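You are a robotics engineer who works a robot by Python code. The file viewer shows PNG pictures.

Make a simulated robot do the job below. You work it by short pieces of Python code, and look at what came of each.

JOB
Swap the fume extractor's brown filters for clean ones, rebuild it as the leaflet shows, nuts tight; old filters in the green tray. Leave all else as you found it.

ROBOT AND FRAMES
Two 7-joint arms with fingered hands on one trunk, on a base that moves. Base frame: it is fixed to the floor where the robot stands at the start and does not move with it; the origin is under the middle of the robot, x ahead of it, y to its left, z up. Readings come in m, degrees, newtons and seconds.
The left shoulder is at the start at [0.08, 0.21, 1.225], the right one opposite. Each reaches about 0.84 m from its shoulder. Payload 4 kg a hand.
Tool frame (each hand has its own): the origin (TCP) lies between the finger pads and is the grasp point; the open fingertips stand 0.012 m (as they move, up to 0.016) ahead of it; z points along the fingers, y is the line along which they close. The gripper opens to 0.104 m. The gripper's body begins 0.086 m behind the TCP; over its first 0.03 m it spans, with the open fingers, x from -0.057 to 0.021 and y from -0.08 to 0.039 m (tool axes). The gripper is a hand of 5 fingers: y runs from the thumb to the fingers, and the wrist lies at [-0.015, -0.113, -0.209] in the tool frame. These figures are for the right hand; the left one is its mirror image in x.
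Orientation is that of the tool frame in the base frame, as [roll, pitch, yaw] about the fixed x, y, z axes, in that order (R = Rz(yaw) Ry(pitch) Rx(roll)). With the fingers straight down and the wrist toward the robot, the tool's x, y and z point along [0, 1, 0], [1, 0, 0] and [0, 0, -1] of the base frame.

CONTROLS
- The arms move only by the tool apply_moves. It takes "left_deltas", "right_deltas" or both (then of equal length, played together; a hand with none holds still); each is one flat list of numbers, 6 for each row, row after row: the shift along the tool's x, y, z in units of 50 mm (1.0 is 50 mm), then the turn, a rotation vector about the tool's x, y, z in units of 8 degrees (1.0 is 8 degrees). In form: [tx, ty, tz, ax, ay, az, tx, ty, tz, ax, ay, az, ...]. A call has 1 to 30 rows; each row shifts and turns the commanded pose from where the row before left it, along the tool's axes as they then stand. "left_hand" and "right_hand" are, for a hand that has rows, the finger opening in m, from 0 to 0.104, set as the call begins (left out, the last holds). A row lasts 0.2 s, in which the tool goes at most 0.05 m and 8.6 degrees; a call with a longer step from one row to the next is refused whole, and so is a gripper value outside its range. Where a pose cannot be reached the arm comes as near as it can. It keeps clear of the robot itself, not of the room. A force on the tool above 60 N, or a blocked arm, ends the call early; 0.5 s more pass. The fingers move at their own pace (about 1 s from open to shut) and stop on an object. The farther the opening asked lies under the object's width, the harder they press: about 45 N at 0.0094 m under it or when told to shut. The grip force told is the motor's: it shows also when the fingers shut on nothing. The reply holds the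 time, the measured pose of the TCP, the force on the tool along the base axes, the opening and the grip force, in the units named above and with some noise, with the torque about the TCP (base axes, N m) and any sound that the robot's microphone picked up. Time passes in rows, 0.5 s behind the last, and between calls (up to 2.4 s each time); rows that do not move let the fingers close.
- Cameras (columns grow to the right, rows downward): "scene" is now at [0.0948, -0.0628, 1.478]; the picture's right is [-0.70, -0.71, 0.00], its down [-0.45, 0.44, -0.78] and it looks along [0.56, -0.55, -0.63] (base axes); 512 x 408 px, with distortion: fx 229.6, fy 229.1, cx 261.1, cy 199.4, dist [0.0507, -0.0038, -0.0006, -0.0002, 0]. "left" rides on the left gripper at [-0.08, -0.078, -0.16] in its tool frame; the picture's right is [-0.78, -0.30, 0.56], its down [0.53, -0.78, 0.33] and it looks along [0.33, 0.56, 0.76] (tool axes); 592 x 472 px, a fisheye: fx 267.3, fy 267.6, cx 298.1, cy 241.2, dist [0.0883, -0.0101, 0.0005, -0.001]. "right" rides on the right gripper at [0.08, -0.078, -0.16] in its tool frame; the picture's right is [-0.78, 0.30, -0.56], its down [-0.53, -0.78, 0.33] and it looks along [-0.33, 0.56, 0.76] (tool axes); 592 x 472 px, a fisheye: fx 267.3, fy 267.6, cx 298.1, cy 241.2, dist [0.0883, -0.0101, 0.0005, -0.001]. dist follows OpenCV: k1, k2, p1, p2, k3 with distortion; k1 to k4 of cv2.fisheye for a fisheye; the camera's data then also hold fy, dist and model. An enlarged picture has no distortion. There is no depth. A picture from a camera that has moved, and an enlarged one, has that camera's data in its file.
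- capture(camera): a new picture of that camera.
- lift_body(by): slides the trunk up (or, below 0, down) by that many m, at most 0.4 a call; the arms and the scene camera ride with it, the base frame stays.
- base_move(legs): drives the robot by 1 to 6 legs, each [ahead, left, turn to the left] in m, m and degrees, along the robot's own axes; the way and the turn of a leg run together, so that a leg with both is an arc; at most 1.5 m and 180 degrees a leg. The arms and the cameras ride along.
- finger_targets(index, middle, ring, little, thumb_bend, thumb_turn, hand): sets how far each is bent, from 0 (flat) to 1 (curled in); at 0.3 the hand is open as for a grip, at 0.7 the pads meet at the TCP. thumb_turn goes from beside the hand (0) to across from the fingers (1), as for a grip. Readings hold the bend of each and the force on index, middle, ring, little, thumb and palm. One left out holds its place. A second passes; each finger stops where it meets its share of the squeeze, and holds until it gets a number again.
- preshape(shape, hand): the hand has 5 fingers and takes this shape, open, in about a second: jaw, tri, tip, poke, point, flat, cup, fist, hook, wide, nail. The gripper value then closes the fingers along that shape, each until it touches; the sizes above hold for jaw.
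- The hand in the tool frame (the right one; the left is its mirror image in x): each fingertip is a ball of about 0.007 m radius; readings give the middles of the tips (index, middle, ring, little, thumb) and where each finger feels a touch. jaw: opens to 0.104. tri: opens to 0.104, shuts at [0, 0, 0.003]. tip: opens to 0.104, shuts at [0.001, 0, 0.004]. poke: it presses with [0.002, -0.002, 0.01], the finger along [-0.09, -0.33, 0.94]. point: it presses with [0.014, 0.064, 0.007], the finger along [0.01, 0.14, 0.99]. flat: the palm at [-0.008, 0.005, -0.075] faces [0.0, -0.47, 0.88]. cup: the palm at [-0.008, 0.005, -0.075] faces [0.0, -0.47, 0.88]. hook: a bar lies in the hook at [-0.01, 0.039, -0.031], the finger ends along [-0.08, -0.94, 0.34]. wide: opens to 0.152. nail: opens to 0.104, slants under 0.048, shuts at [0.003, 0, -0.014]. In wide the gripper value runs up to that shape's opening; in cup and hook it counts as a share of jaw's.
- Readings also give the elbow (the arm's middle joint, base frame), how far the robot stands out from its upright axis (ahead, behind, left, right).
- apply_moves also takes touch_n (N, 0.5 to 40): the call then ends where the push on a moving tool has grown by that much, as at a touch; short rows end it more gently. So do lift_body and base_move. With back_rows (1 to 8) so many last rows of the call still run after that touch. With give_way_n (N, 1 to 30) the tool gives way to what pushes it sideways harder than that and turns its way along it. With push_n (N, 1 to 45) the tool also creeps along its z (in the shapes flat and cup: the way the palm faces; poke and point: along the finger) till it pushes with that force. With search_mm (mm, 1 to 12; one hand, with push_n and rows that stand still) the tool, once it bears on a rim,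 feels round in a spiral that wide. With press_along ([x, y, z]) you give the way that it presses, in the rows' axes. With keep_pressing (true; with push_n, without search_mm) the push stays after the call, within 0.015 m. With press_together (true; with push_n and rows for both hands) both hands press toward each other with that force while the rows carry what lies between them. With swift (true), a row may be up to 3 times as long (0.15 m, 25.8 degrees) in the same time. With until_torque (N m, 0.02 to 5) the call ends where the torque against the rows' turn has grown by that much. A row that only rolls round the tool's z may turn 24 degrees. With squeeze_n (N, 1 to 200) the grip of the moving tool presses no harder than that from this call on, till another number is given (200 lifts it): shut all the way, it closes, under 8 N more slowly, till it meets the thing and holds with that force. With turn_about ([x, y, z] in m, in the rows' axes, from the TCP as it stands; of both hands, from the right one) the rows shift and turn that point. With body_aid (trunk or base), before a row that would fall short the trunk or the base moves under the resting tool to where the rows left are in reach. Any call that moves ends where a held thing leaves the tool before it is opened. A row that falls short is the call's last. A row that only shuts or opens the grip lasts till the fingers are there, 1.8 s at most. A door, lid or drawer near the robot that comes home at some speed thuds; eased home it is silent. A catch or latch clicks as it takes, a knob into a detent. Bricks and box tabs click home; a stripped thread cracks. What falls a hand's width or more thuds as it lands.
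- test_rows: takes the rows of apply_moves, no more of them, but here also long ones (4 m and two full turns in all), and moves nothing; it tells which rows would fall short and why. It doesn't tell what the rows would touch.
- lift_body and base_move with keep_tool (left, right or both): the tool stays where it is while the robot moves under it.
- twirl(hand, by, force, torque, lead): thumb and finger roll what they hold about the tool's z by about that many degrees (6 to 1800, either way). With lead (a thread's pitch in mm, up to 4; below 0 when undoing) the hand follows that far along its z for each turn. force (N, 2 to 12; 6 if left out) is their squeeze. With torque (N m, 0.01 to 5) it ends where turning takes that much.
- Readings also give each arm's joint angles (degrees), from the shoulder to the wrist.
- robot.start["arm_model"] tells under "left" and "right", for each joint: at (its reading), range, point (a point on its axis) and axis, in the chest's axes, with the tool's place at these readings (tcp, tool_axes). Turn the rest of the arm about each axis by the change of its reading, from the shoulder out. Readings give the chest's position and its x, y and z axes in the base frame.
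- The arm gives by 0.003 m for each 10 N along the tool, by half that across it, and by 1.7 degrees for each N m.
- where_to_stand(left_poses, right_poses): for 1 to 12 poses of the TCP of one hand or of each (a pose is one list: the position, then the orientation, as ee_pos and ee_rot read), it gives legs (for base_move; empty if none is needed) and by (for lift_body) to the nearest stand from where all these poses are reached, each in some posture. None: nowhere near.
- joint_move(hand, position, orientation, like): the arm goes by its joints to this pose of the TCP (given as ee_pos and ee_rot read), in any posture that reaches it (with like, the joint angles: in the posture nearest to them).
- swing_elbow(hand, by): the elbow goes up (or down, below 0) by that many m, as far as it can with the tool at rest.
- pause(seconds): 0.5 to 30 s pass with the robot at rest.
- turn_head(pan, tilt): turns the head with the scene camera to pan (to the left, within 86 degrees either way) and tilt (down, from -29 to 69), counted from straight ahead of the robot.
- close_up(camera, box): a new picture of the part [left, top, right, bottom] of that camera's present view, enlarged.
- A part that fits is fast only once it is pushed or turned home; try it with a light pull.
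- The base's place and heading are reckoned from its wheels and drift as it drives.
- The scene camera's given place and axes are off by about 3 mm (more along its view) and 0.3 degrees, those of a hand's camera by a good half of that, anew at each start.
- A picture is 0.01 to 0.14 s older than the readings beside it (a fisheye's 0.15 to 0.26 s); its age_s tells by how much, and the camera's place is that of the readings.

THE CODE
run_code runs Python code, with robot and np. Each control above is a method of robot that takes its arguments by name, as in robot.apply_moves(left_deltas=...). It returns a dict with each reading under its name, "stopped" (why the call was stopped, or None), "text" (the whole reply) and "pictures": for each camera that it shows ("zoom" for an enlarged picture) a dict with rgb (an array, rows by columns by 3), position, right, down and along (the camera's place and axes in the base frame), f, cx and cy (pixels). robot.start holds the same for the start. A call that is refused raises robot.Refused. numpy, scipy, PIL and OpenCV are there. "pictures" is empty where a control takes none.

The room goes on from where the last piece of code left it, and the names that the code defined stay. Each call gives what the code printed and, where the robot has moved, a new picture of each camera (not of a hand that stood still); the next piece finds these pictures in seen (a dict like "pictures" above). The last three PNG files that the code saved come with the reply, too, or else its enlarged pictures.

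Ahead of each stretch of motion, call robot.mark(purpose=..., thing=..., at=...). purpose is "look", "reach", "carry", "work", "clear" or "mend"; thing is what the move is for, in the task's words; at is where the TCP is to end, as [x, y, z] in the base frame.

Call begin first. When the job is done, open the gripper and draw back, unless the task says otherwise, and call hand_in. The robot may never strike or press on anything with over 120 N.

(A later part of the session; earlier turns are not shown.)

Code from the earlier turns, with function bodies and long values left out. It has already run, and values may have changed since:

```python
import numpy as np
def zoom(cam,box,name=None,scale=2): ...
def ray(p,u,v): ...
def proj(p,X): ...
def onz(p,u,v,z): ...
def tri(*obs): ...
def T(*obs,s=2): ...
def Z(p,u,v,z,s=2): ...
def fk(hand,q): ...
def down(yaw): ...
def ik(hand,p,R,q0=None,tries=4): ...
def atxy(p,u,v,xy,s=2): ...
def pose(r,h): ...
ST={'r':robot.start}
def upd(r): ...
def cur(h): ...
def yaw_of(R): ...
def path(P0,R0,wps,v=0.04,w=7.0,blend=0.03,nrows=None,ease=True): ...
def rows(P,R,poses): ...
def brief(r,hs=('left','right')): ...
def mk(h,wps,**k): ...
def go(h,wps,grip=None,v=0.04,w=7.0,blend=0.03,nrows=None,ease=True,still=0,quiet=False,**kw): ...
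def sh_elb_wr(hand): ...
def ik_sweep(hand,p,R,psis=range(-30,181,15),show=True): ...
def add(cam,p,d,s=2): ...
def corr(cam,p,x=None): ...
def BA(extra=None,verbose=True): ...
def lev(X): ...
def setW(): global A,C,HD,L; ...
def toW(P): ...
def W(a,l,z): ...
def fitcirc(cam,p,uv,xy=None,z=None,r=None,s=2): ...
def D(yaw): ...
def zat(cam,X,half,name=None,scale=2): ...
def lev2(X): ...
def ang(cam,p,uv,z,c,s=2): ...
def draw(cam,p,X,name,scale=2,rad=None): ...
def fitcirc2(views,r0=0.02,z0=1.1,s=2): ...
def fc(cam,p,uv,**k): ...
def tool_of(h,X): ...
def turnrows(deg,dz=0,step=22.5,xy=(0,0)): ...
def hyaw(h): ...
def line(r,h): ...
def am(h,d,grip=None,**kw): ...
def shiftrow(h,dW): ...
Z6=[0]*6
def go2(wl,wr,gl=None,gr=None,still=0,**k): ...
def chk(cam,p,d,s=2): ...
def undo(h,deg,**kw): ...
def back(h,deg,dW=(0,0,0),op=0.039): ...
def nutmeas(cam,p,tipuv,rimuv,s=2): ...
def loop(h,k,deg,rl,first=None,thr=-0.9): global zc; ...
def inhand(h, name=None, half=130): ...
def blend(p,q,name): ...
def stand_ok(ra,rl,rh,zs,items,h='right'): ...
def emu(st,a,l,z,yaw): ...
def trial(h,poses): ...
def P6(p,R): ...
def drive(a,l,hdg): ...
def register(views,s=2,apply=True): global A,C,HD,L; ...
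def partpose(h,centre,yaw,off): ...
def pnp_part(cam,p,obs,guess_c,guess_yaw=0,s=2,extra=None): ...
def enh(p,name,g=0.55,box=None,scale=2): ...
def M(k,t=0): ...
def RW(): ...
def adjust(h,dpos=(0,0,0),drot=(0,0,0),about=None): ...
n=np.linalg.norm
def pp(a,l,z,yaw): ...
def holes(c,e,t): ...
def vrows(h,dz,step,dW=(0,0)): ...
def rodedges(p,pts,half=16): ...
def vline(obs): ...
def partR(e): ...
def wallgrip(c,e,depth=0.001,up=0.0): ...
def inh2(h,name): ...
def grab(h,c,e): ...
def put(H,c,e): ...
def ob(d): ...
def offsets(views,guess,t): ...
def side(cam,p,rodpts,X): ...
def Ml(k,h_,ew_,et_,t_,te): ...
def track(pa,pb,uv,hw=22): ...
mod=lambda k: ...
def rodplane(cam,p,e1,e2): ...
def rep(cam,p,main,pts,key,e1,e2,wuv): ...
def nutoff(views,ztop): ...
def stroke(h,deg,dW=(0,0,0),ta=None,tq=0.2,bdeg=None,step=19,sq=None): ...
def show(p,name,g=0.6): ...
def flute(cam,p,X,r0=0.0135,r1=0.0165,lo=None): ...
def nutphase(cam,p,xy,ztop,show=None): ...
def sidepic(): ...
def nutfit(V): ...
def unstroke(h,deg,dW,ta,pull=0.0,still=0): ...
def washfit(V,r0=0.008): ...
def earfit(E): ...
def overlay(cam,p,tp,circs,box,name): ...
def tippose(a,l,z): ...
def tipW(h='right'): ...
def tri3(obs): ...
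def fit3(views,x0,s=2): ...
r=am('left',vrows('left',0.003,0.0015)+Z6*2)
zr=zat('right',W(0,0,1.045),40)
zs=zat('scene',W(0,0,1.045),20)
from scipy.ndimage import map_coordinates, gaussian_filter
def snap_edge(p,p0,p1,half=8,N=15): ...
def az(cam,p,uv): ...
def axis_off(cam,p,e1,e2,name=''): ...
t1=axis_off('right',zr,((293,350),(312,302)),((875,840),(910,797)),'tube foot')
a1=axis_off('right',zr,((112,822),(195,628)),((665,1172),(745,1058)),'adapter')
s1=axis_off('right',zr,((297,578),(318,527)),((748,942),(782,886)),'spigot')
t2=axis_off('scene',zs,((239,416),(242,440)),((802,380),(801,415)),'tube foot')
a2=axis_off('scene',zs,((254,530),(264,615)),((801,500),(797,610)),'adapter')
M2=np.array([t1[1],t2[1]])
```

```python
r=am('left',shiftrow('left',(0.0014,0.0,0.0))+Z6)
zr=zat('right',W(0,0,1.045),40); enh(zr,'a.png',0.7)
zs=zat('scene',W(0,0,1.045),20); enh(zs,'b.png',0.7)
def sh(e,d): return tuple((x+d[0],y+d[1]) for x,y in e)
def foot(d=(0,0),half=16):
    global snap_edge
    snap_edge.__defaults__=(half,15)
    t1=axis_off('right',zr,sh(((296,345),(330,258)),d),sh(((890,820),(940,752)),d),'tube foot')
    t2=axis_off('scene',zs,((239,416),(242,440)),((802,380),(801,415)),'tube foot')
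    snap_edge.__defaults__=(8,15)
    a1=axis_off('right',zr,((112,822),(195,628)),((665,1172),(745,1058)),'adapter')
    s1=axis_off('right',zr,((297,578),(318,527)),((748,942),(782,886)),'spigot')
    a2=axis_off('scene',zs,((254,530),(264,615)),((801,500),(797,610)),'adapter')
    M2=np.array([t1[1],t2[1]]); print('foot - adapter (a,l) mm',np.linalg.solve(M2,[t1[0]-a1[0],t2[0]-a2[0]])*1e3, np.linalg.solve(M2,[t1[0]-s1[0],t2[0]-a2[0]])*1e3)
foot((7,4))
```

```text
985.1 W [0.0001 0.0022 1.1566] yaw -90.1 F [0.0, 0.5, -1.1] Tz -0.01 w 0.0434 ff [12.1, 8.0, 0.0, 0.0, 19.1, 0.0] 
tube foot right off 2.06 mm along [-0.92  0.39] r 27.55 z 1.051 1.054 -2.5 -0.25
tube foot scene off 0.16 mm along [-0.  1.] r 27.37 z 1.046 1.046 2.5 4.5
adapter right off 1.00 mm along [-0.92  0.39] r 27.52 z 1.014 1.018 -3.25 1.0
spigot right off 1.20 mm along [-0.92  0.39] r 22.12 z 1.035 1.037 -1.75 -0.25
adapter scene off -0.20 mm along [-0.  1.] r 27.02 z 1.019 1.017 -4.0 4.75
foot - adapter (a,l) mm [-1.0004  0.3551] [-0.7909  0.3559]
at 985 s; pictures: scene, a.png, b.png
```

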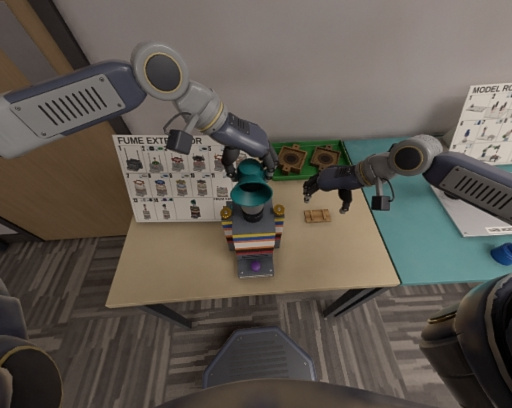

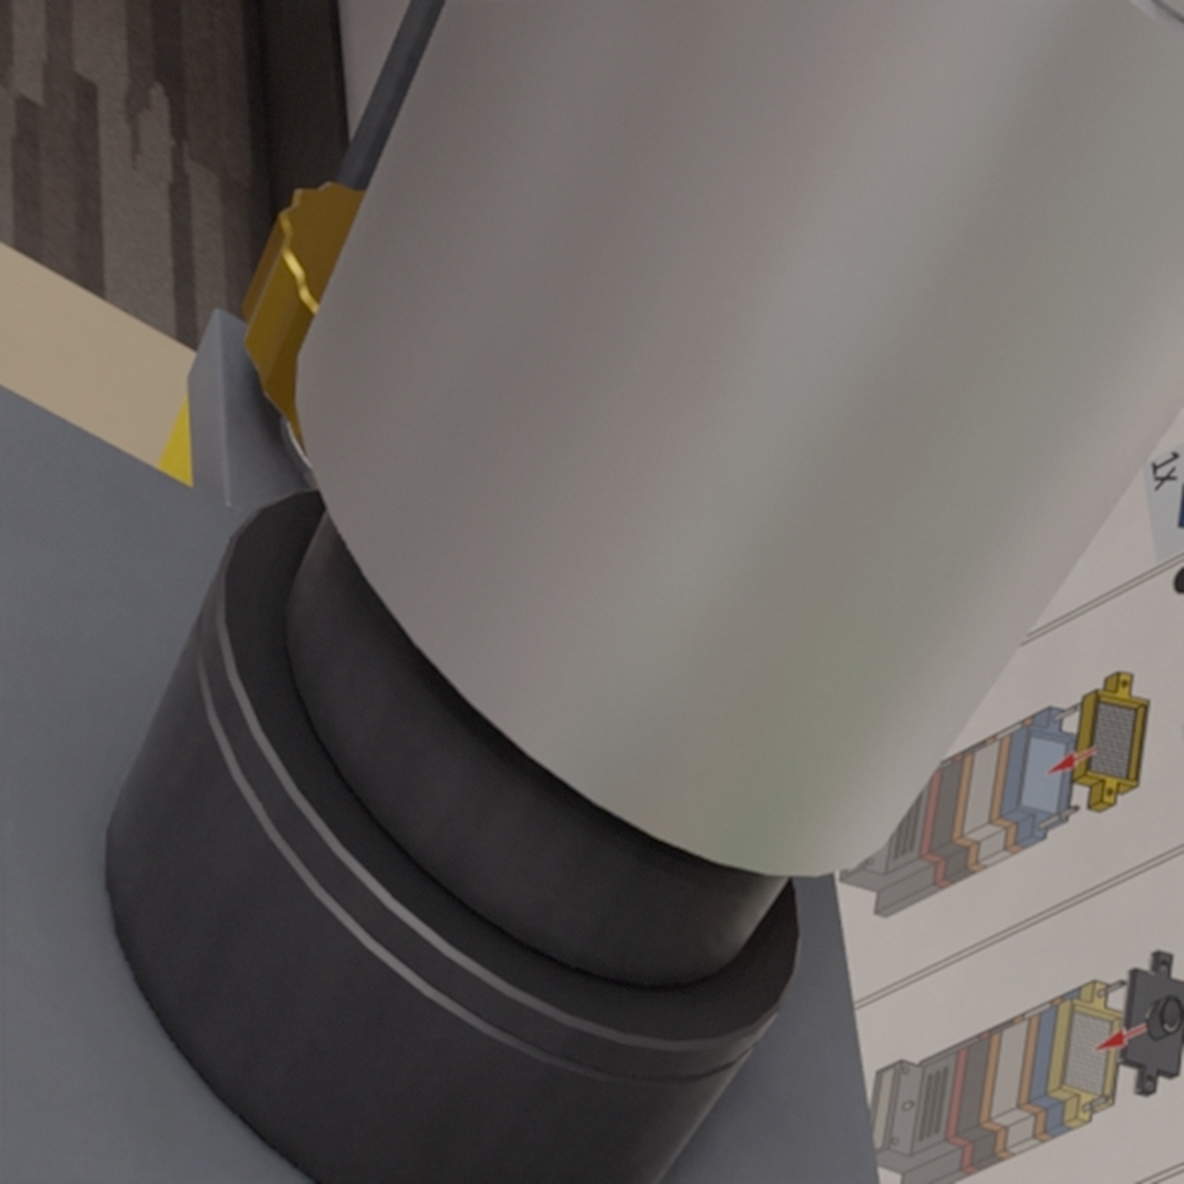

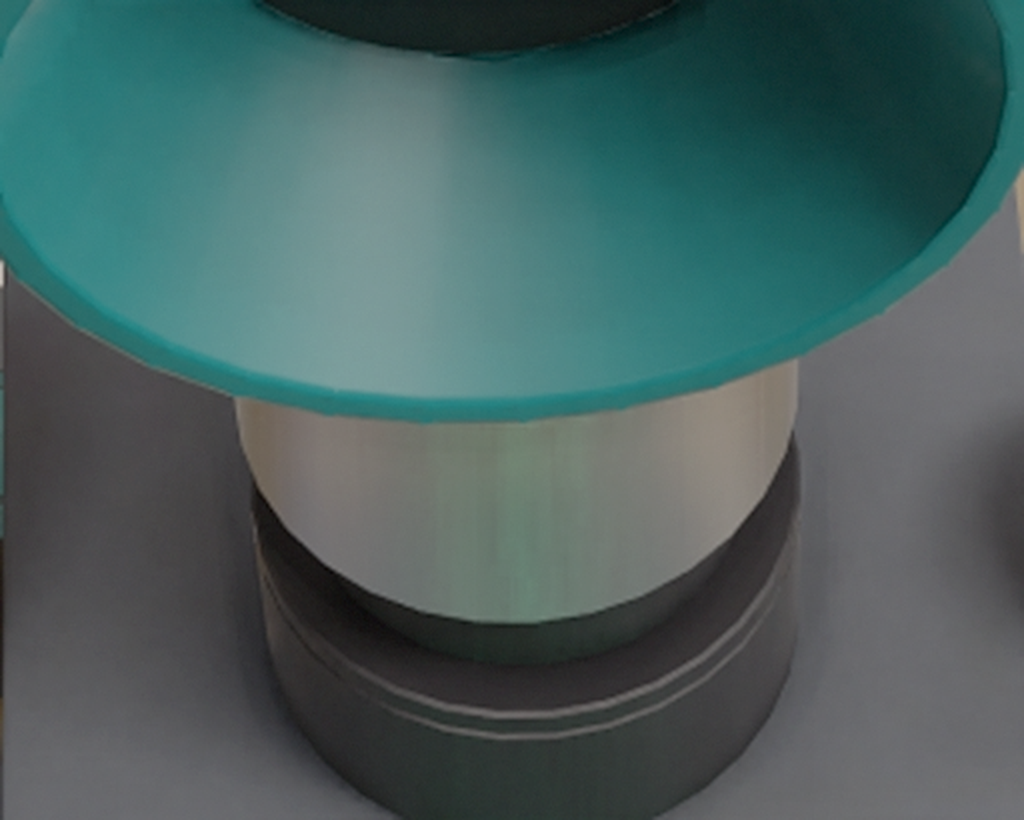

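```python
r=am('left',shiftrow('left',(0.0007,-0.0002,0.0))+vrows('left',-0.010,0.00125),touch_n=3)
zr=zat('right',W(0,0,1.045),40); enh(zr,'a.png',0.7)
zs=zat('scene',W(0,0,1.045),20); enh(zs,'b.png',0.7)
```

```text
986.4 W [ 0.0005 -0.0004  1.1553] yaw -90.1 F [0.9, 0.5, -1.6] Tz -0.01 w 0.0434 ff [12.0, 8.8, 0.1, 0.1, 19.9, 0.0] ["stopped in row 4 (left hand): the force on the tool changed by as much as was asked; the commanded pose now lies on the row's line, as far along as the tool got"]
at 986 s; pictures: scene, a.png, b.png
```

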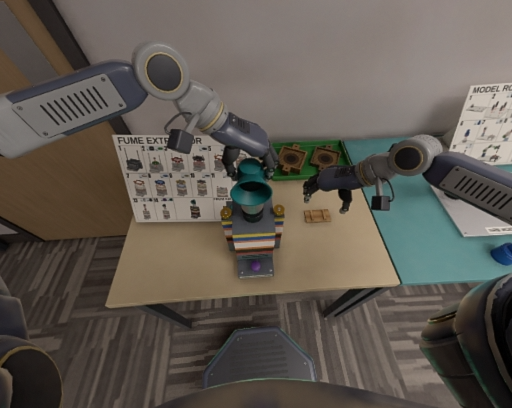

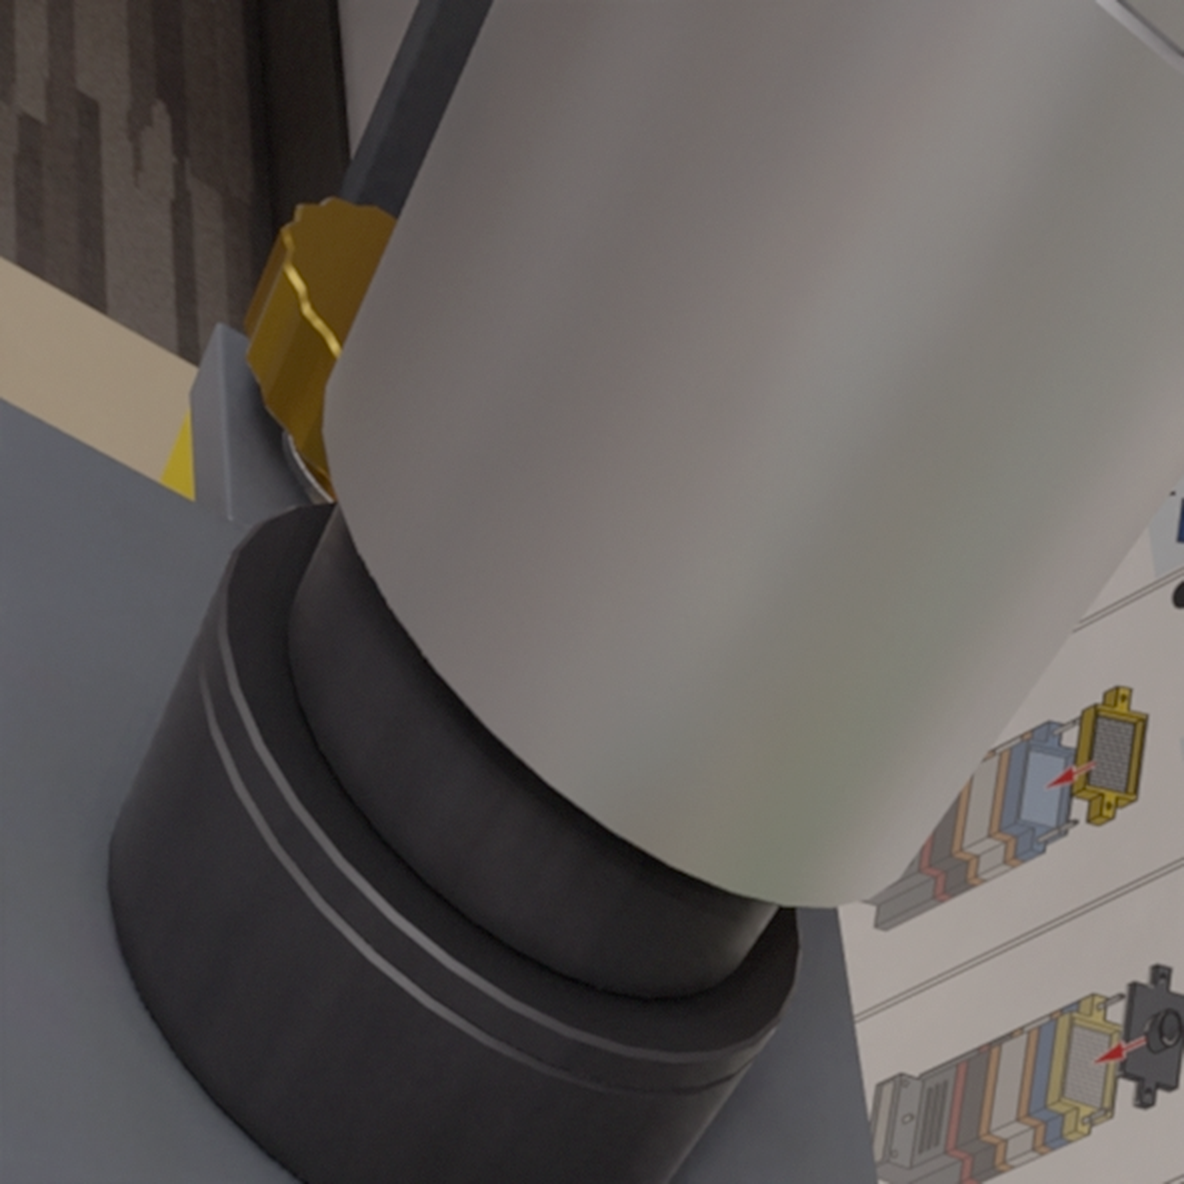

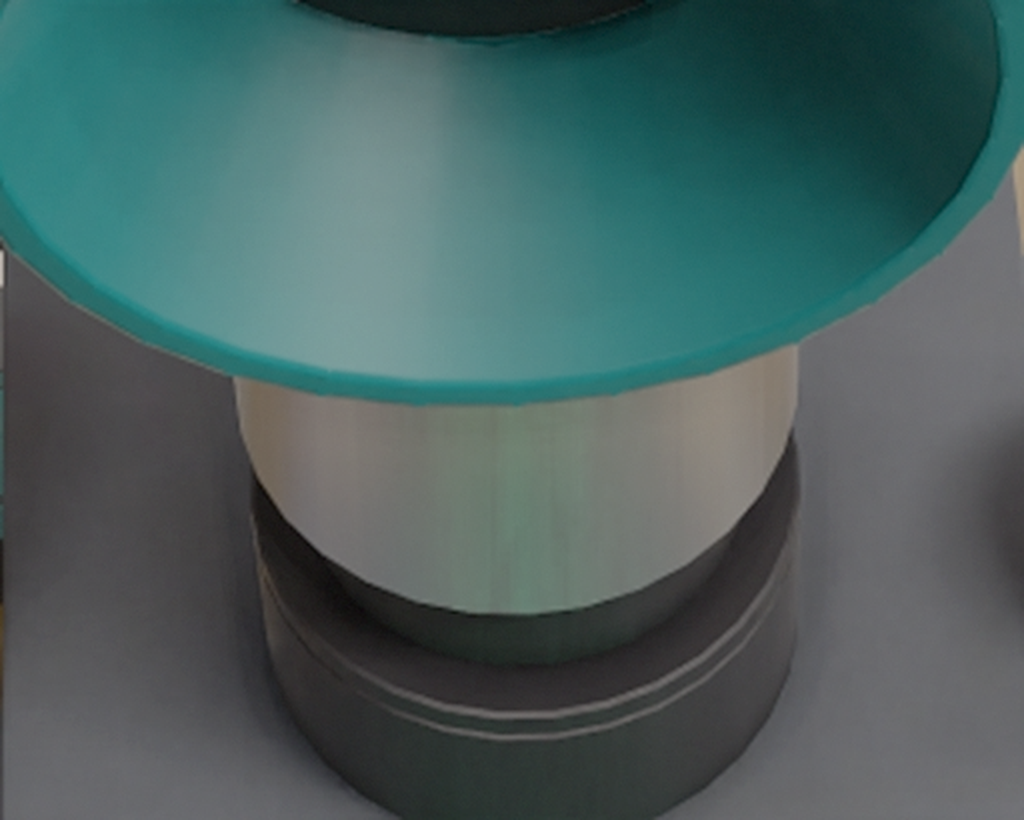

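```python
def foot(d=(0,0),da=(0,0),half=16):
    snap_edge.__defaults__=(half,15)
    t1=axis_off('right',zr,sh(((296,345),(330,258)),d),sh(((890,820),(940,752)),d),'tube foot')
    tb=axis_off('right',zr,sh(((365,165),(420,35)),d),sh(((1060,578),(1130,480)),d),'tube up')
    t2=axis_off('scene',zs,((237,390),(241,430)),((800,360),(798,410)),'tube foot')
    snap_edge.__defaults__=(8,15)
    a1=axis_off('right',zr,sh(((112,822),(195,628)),da),sh(((675,1155),(745,1058)),da),'adapter')
    s1=axis_off('right',zr,sh(((297,578),(318,527)),da),sh(((748,942),(772,902)),da),'spigot')
    a2=axis_off('scene',zs,((254,530),(264,615)),((801,500),(797,610)),'adapter')
    M2=np.array([t1[1],t2[1]]); print('foot - adapter (a,l) mm',np.linalg.solve(M2,[t1[0]-a1[0],t2[0]-a2[0]])*1e3, np.linalg.solve(M2,[t1[0]-s1[0],t2[0]-a2[0]])*1e3)
foot((33,35),(2,13))
```

```text
tube foot right off -0.09 mm along [-0.92  0.39] r 27.47 z 1.051 1.054 0.25 -7.0
tube up right off 0.08 mm along [-0.92  0.39] r 27.40 z 1.066 1.078 8.0 -6.75
tube foot scene off 0.02 mm along [-0.  1.] r 27.29 z 1.049 1.048 1.75 1.75
adapter right off 0.88 mm along [-0.92  0.39] r 27.54 z 1.014 1.019 -2.75 0.25
spigot right off 1.07 mm along [-0.92  0.39] r 22.14 z 1.035 1.036 -1.5 -2.0
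adapter scene off 0.01 mm along [-0.  1.] r 27.31 z 1.019 1.017 1.75 4.5
foot - adapter (a,l) mm [1.0611 0.0119] [1.2658 0.0127]
at 986 s; pictures: none, as the robot has not moved
```

```python
r=am('left',shiftrow('left',(-0.0004,0,0))*5+Z6*3,push_n=2)
print(r['left_mean force'],r['left_ee_rot'])
zr=zat('right',W(0,0,1.045),40); enh(zr,'a.png',0.7)
zs=zat('scene',W(0,0,1.045),20); enh(zs,'b.png',0.7)
```

```text
988.3 W [-0.      0.0003  1.1564] yaw -90.1 F [-0.4, 0.0, -1.2] Tz 0.0 w 0.0434 ff [12.1, 9.1, 0.0, 0.0, 20.0, 0.0] 
[0.54, -0.07, 1.02] [-179.8, 0.0, -18.4]
at 988 s; pictures: scene, a.png, b.png
```

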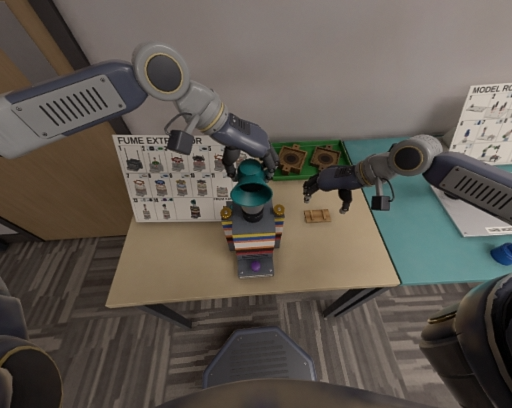

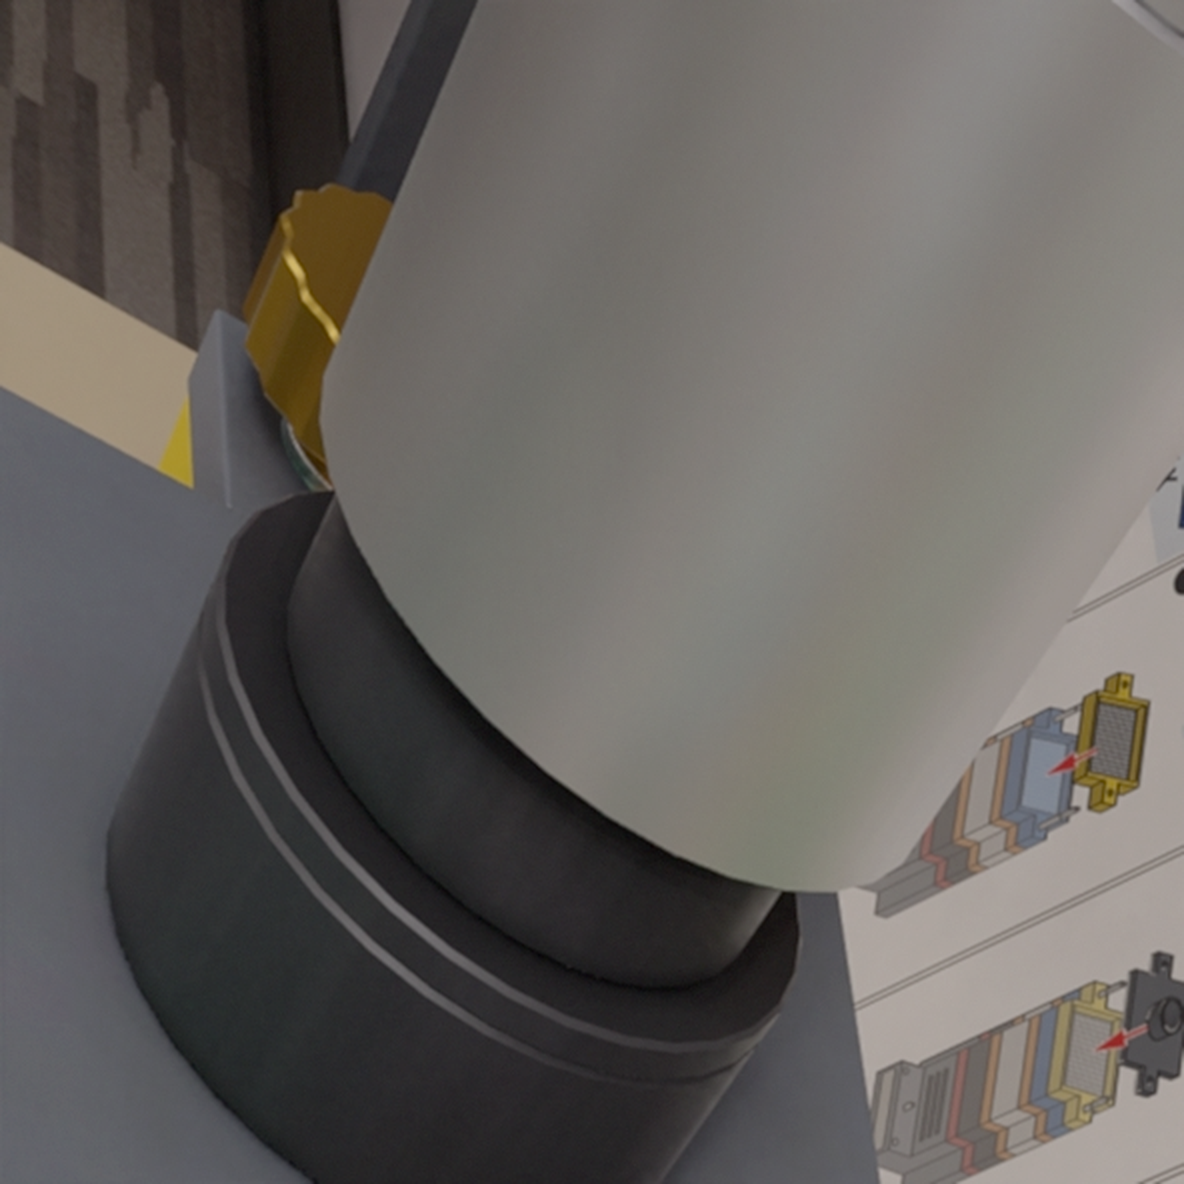

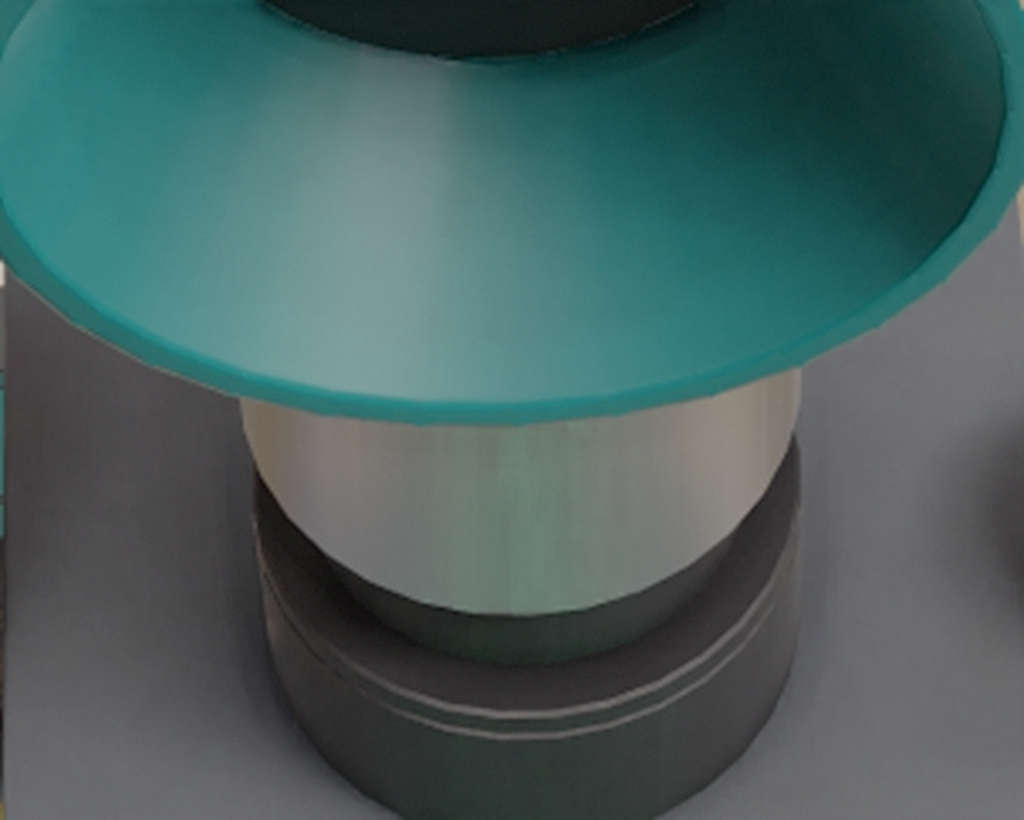

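```python
foot((32,20),(0,0))
print(ST['r']['left_ft_torque'],ST['r']['left_touch'])
```

```text
tube foot right off 0.02 mm along [-0.92  0.39] r 27.47 z 1.051 1.055 -0.25 -4.5
tube up right off 0.52 mm along [-0.92  0.39] r 27.36 z 1.066 1.078 3.0 -9.25
tube foot scene off -0.26 mm along [-0.  1.] r 27.27 z 1.049 1.048 -1.75 -1.25
adapter right off 0.88 mm along [-0.92  0.39] r 27.52 z 1.014 1.019 -1.5 3.25
spigot right off 1.07 mm along [-0.92  0.39] r 22.13 z 1.035 1.036 -0.25 1.0
adapter scene off -0.12 mm along [-0.  1.] r 27.31 z 1.019 1.017 0.0 3.0
foot - adapter (a,l) mm [ 0.874  -0.1383] [ 1.0899 -0.1375]
[0.02, 0.02, 0.0] [[-0.005, 0.0281, 0.0041], [0.0096, 0.0258, 0.0038], None, None, [0.0, -0.0258, 0.0036]]
at 988 s; pictures: none, as the robot has not moved
```

```python
r=am('left',shiftrow('left',(-0.0005,0,0))*6+Z6*2,push_n=1.5)
print(r['left_mean force'],r['left_ee_rot'])
zr=zat('right',W(0,0,1.045),40); enh(zr,'a.png',0.7)
zs=zat('scene',W(0,0,1.045),20); enh(zs,'b.png',0.7)
```

```text
990.0 W [-0.0042  0.0001  1.1555] yaw -90.1 F [0.0, -0.1, 0.4] Tz 0.01 w 0.0434 ff [12.7, 8.5, 0.0, 0.0, 20.1, 0.0] 
[-0.31, -0.13, -0.12] [-179.9, 0.0, -18.4]
at 990 s; pictures: scene, left, a.png, b.png
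```

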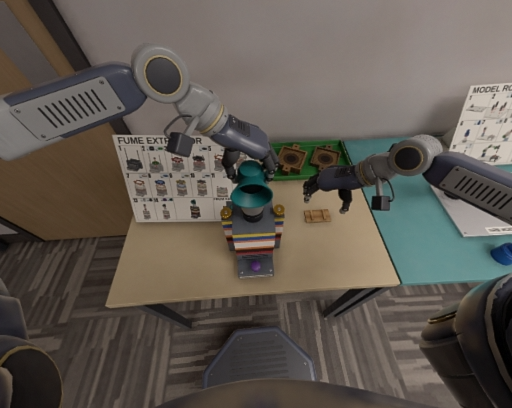

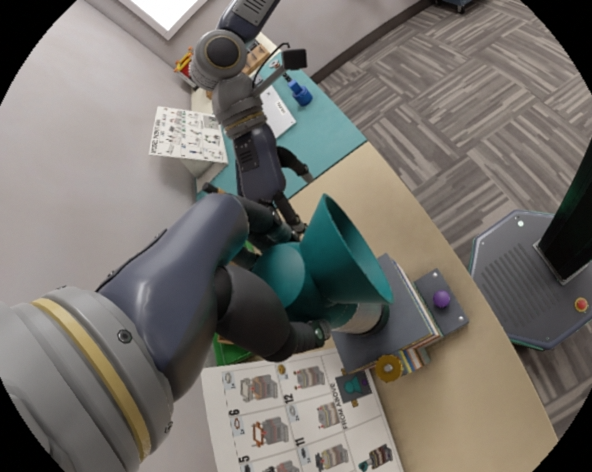

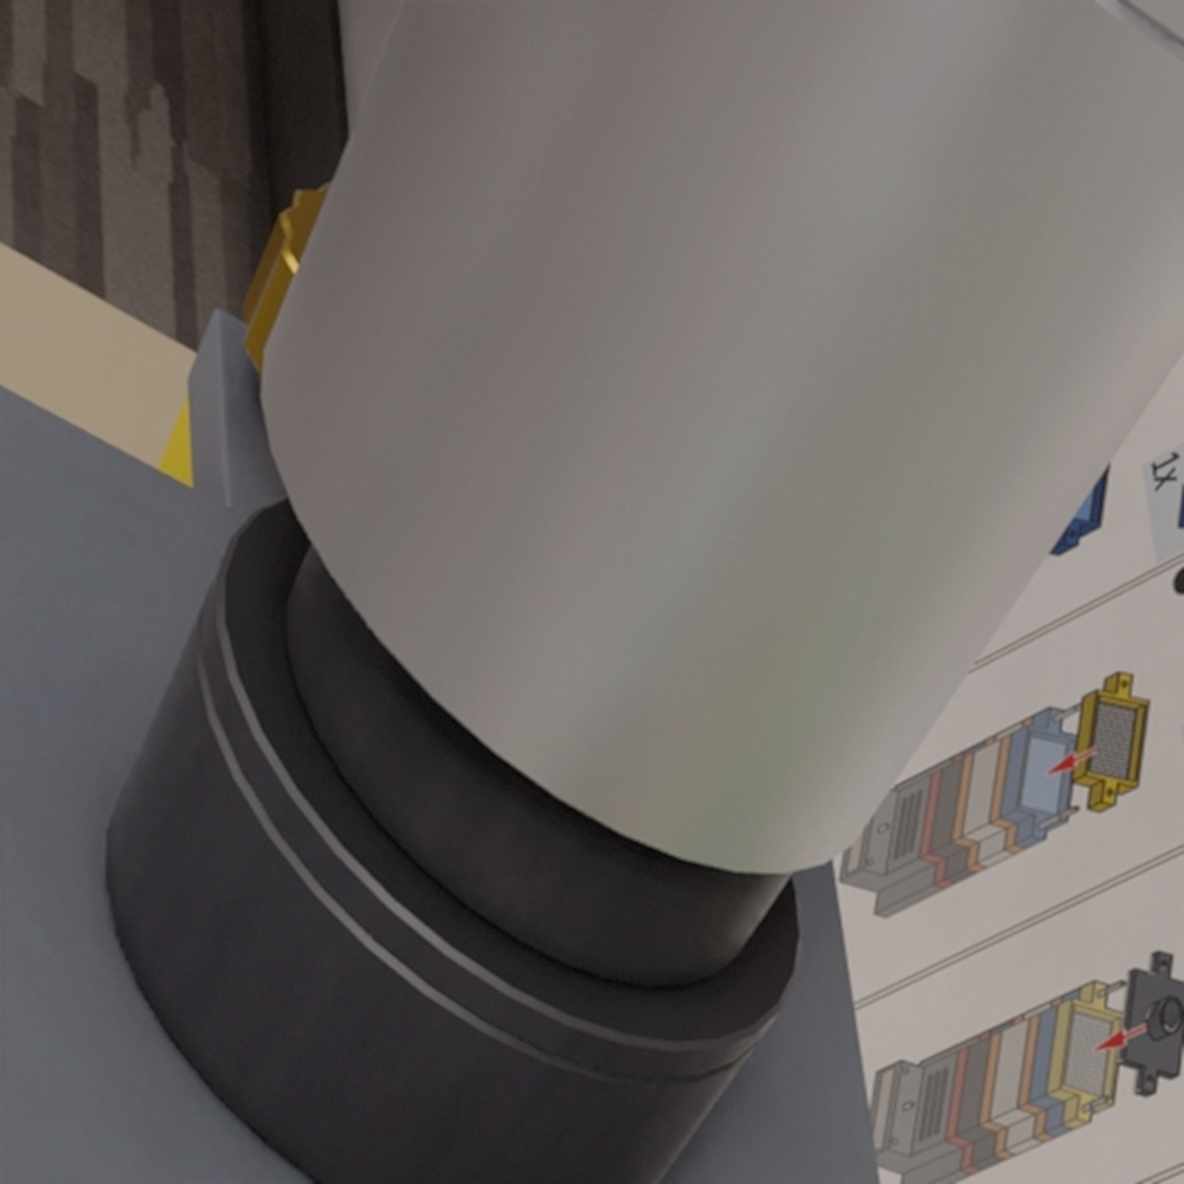

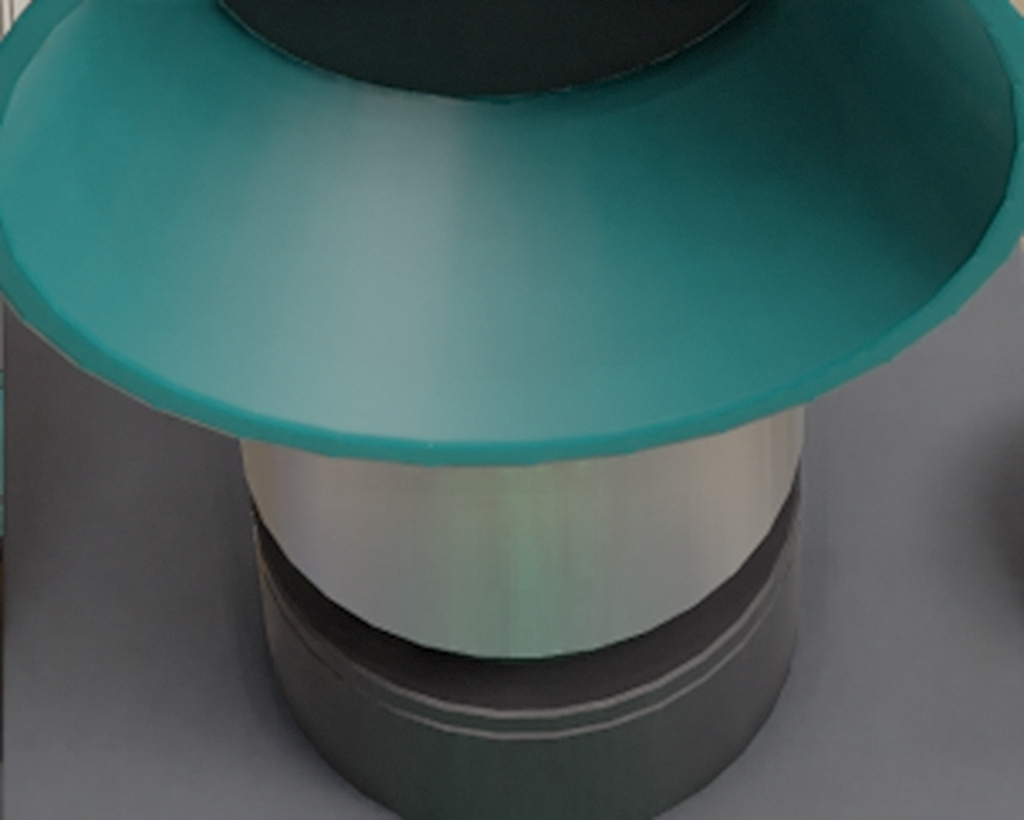

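```python
foot((-28,-5),(0,0))
r=am('left',[0,0,0,0,0.5/8,0]*6+Z6*2,push_n=2.5)
print(r['left_mean force'],r['left_ee_rot'])
zr=zat('right',W(0,0,1.045),40); enh(zr,'a.png',0.7)
zs=zat('scene',W(0,0,1.045),20); enh(zs,'b.png',0.7)
```

```text
tube foot right off 4.45 mm along [-0.92  0.39] r 27.75 z 1.050 1.053 -1.0 8.75
tube up right off 4.80 mm along [-0.92  0.39] r 27.58 z 1.065 1.076 1.75 1.0
tube foot scene off -1.44 mm along [-0.  1.] r 27.49 z 1.049 1.048 -12.0 -15.5
adapter right off 1.23 mm along [-0.92  0.39] r 27.52 z 1.014 1.019 -2.5 2.25
spigot right off 1.44 mm along [-0.92  0.39] r 22.15 z 1.035 1.036 -1.5 0.0
adapter scene off -0.24 mm along [-0.  1.] r 27.01 z 1.019 1.016 -4.5 4.75
foot - adapter (a,l) mm [-4.0166 -1.2127] [-3.7916 -1.2118]
991.8 W [-0.0041  0.0001  1.1553] yaw -90.1 F [-0.6, -0.2, 1.5] Tz 0.02 w 0.0433 ff [13.1, 8.2, 0.0, 0.0, 20.0, 0.0] 
[-0.72, 0.1, 0.65] [-180.0, -2.8, -18.4]
at 992 s; pictures: scene, a.png, b.png
```

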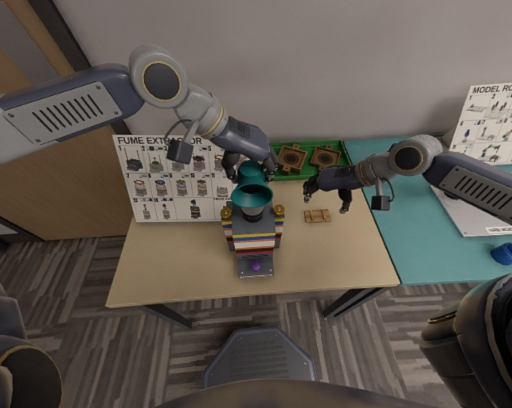

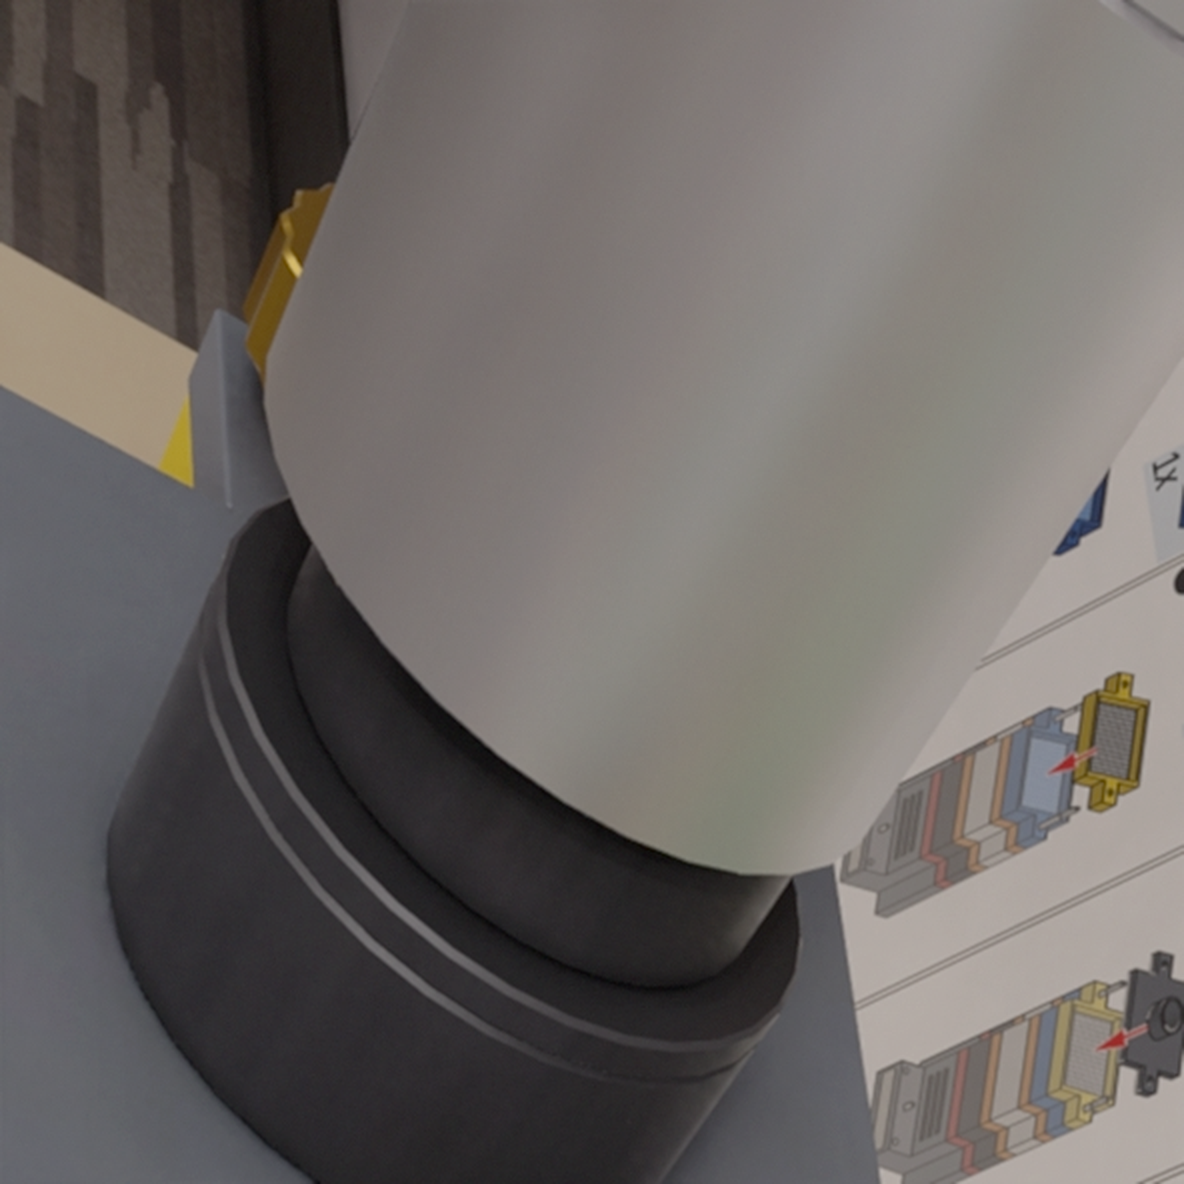

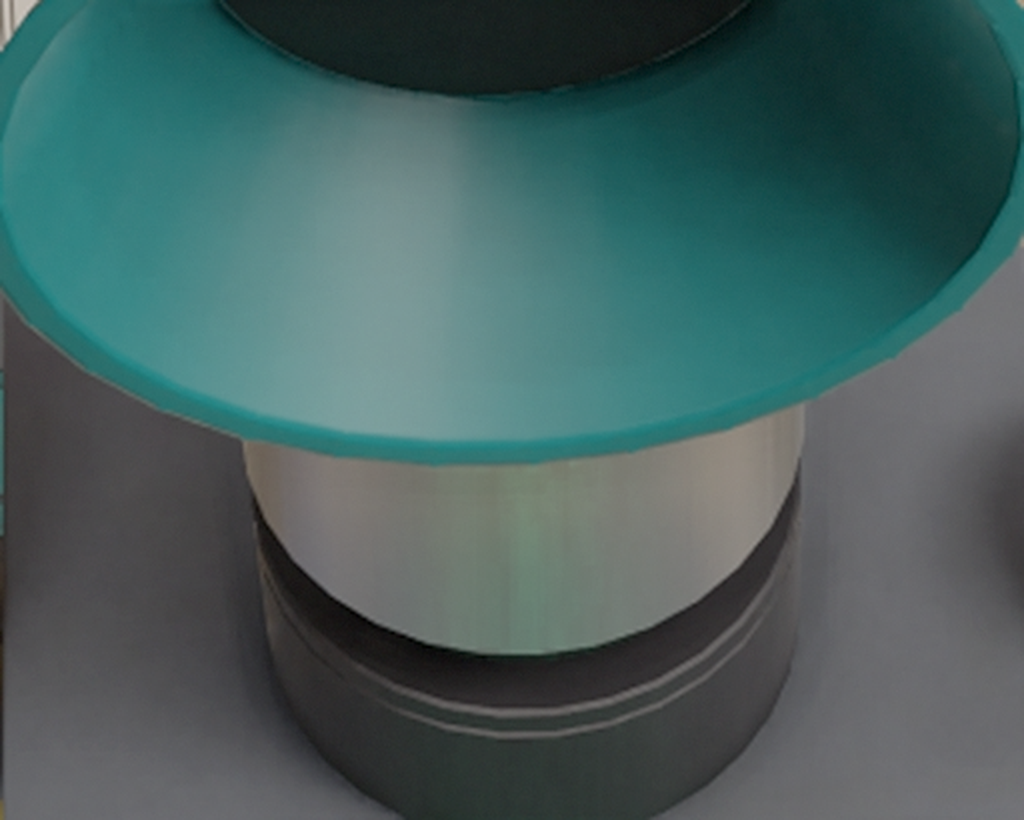

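```python
r=am('left',[0,0,0,0,0.3/8,0]*3+Z6*3,push_n=1.0)
print(r['left_mean force'],r['left_ee_rot'])
zr=zat('right',W(0,0,1.045),40); enh(zr,'a.png',0.7)
zs=zat('scene',W(0,0,1.045),20); enh(zs,'b.png',0.7)
```

```text
993.2 W [-0.0042  0.0006  1.153 ] yaw -90.0 F [0.3, 0.6, -1.2] Tz 0.03 w 0.0433 ff [12.5, 9.0, 0.0, 0.0, 20.3, 0.1] 
[-0.19, 0.4, -1.73] [-179.9, -4.0, -18.3]
at 993 s; pictures: scene, a.png, b.png
```

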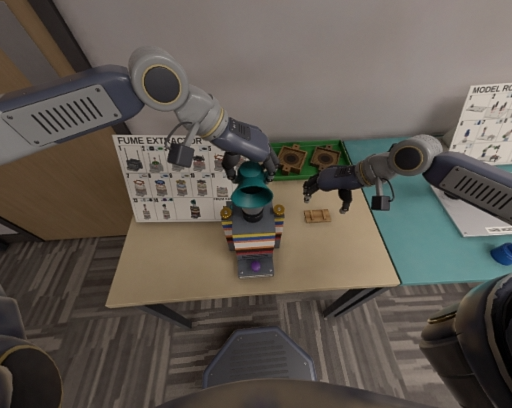

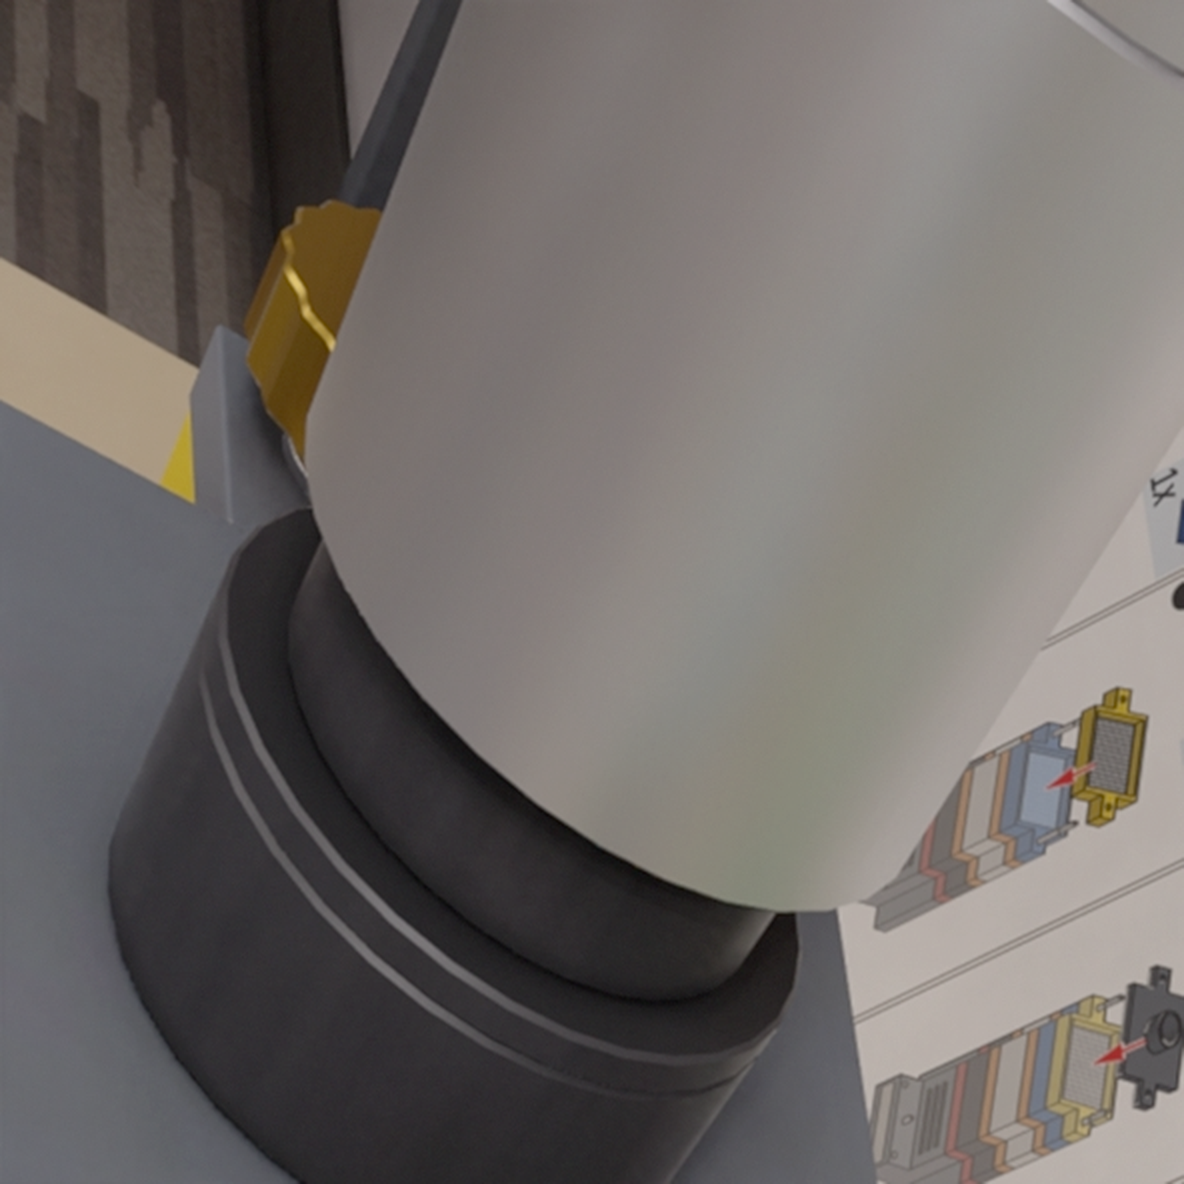

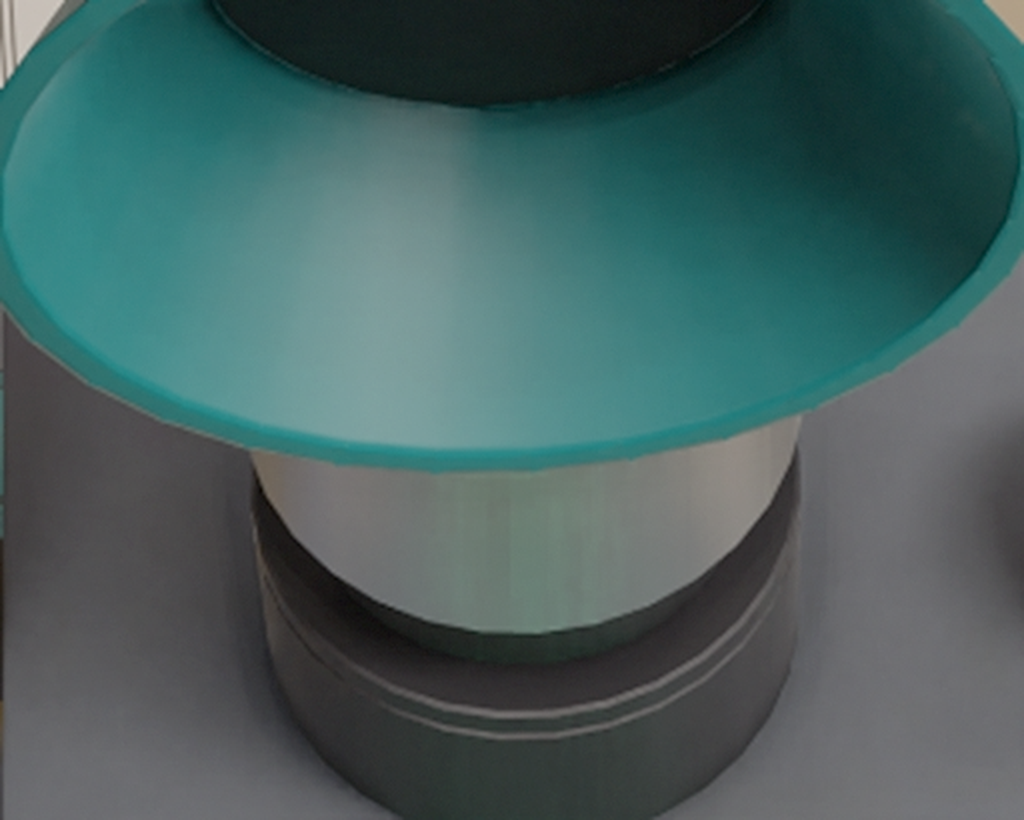

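```python
s=shiftrow('left',(0.001,0,0)); s[4]=-0.8/8
r=am('left',s*4+Z6*3,push_n=4)
print(r['left_mean force'],r['left_ee_rot'])
zr=zat('right',W(0,0,1.06),70); enh(zr,'a.png',0.7)
zs=zat('scene',W(0,0,1.06),36); enh(zs,'b.png',0.7)
```

```text
995.0 W [0.0009 0.0006 1.1424] yaw -90.1 F [0.2, 0.3, -1.4] Tz -0.01 w 0.0433 ff [12.1, 9.4, 0.1, 0.1, 20.3, 0.0] 
[-0.08, 0.08, -1.4] [-179.9, -0.8, -18.4]
at 995 s; pictures: scene, left, a.png, b.png
```

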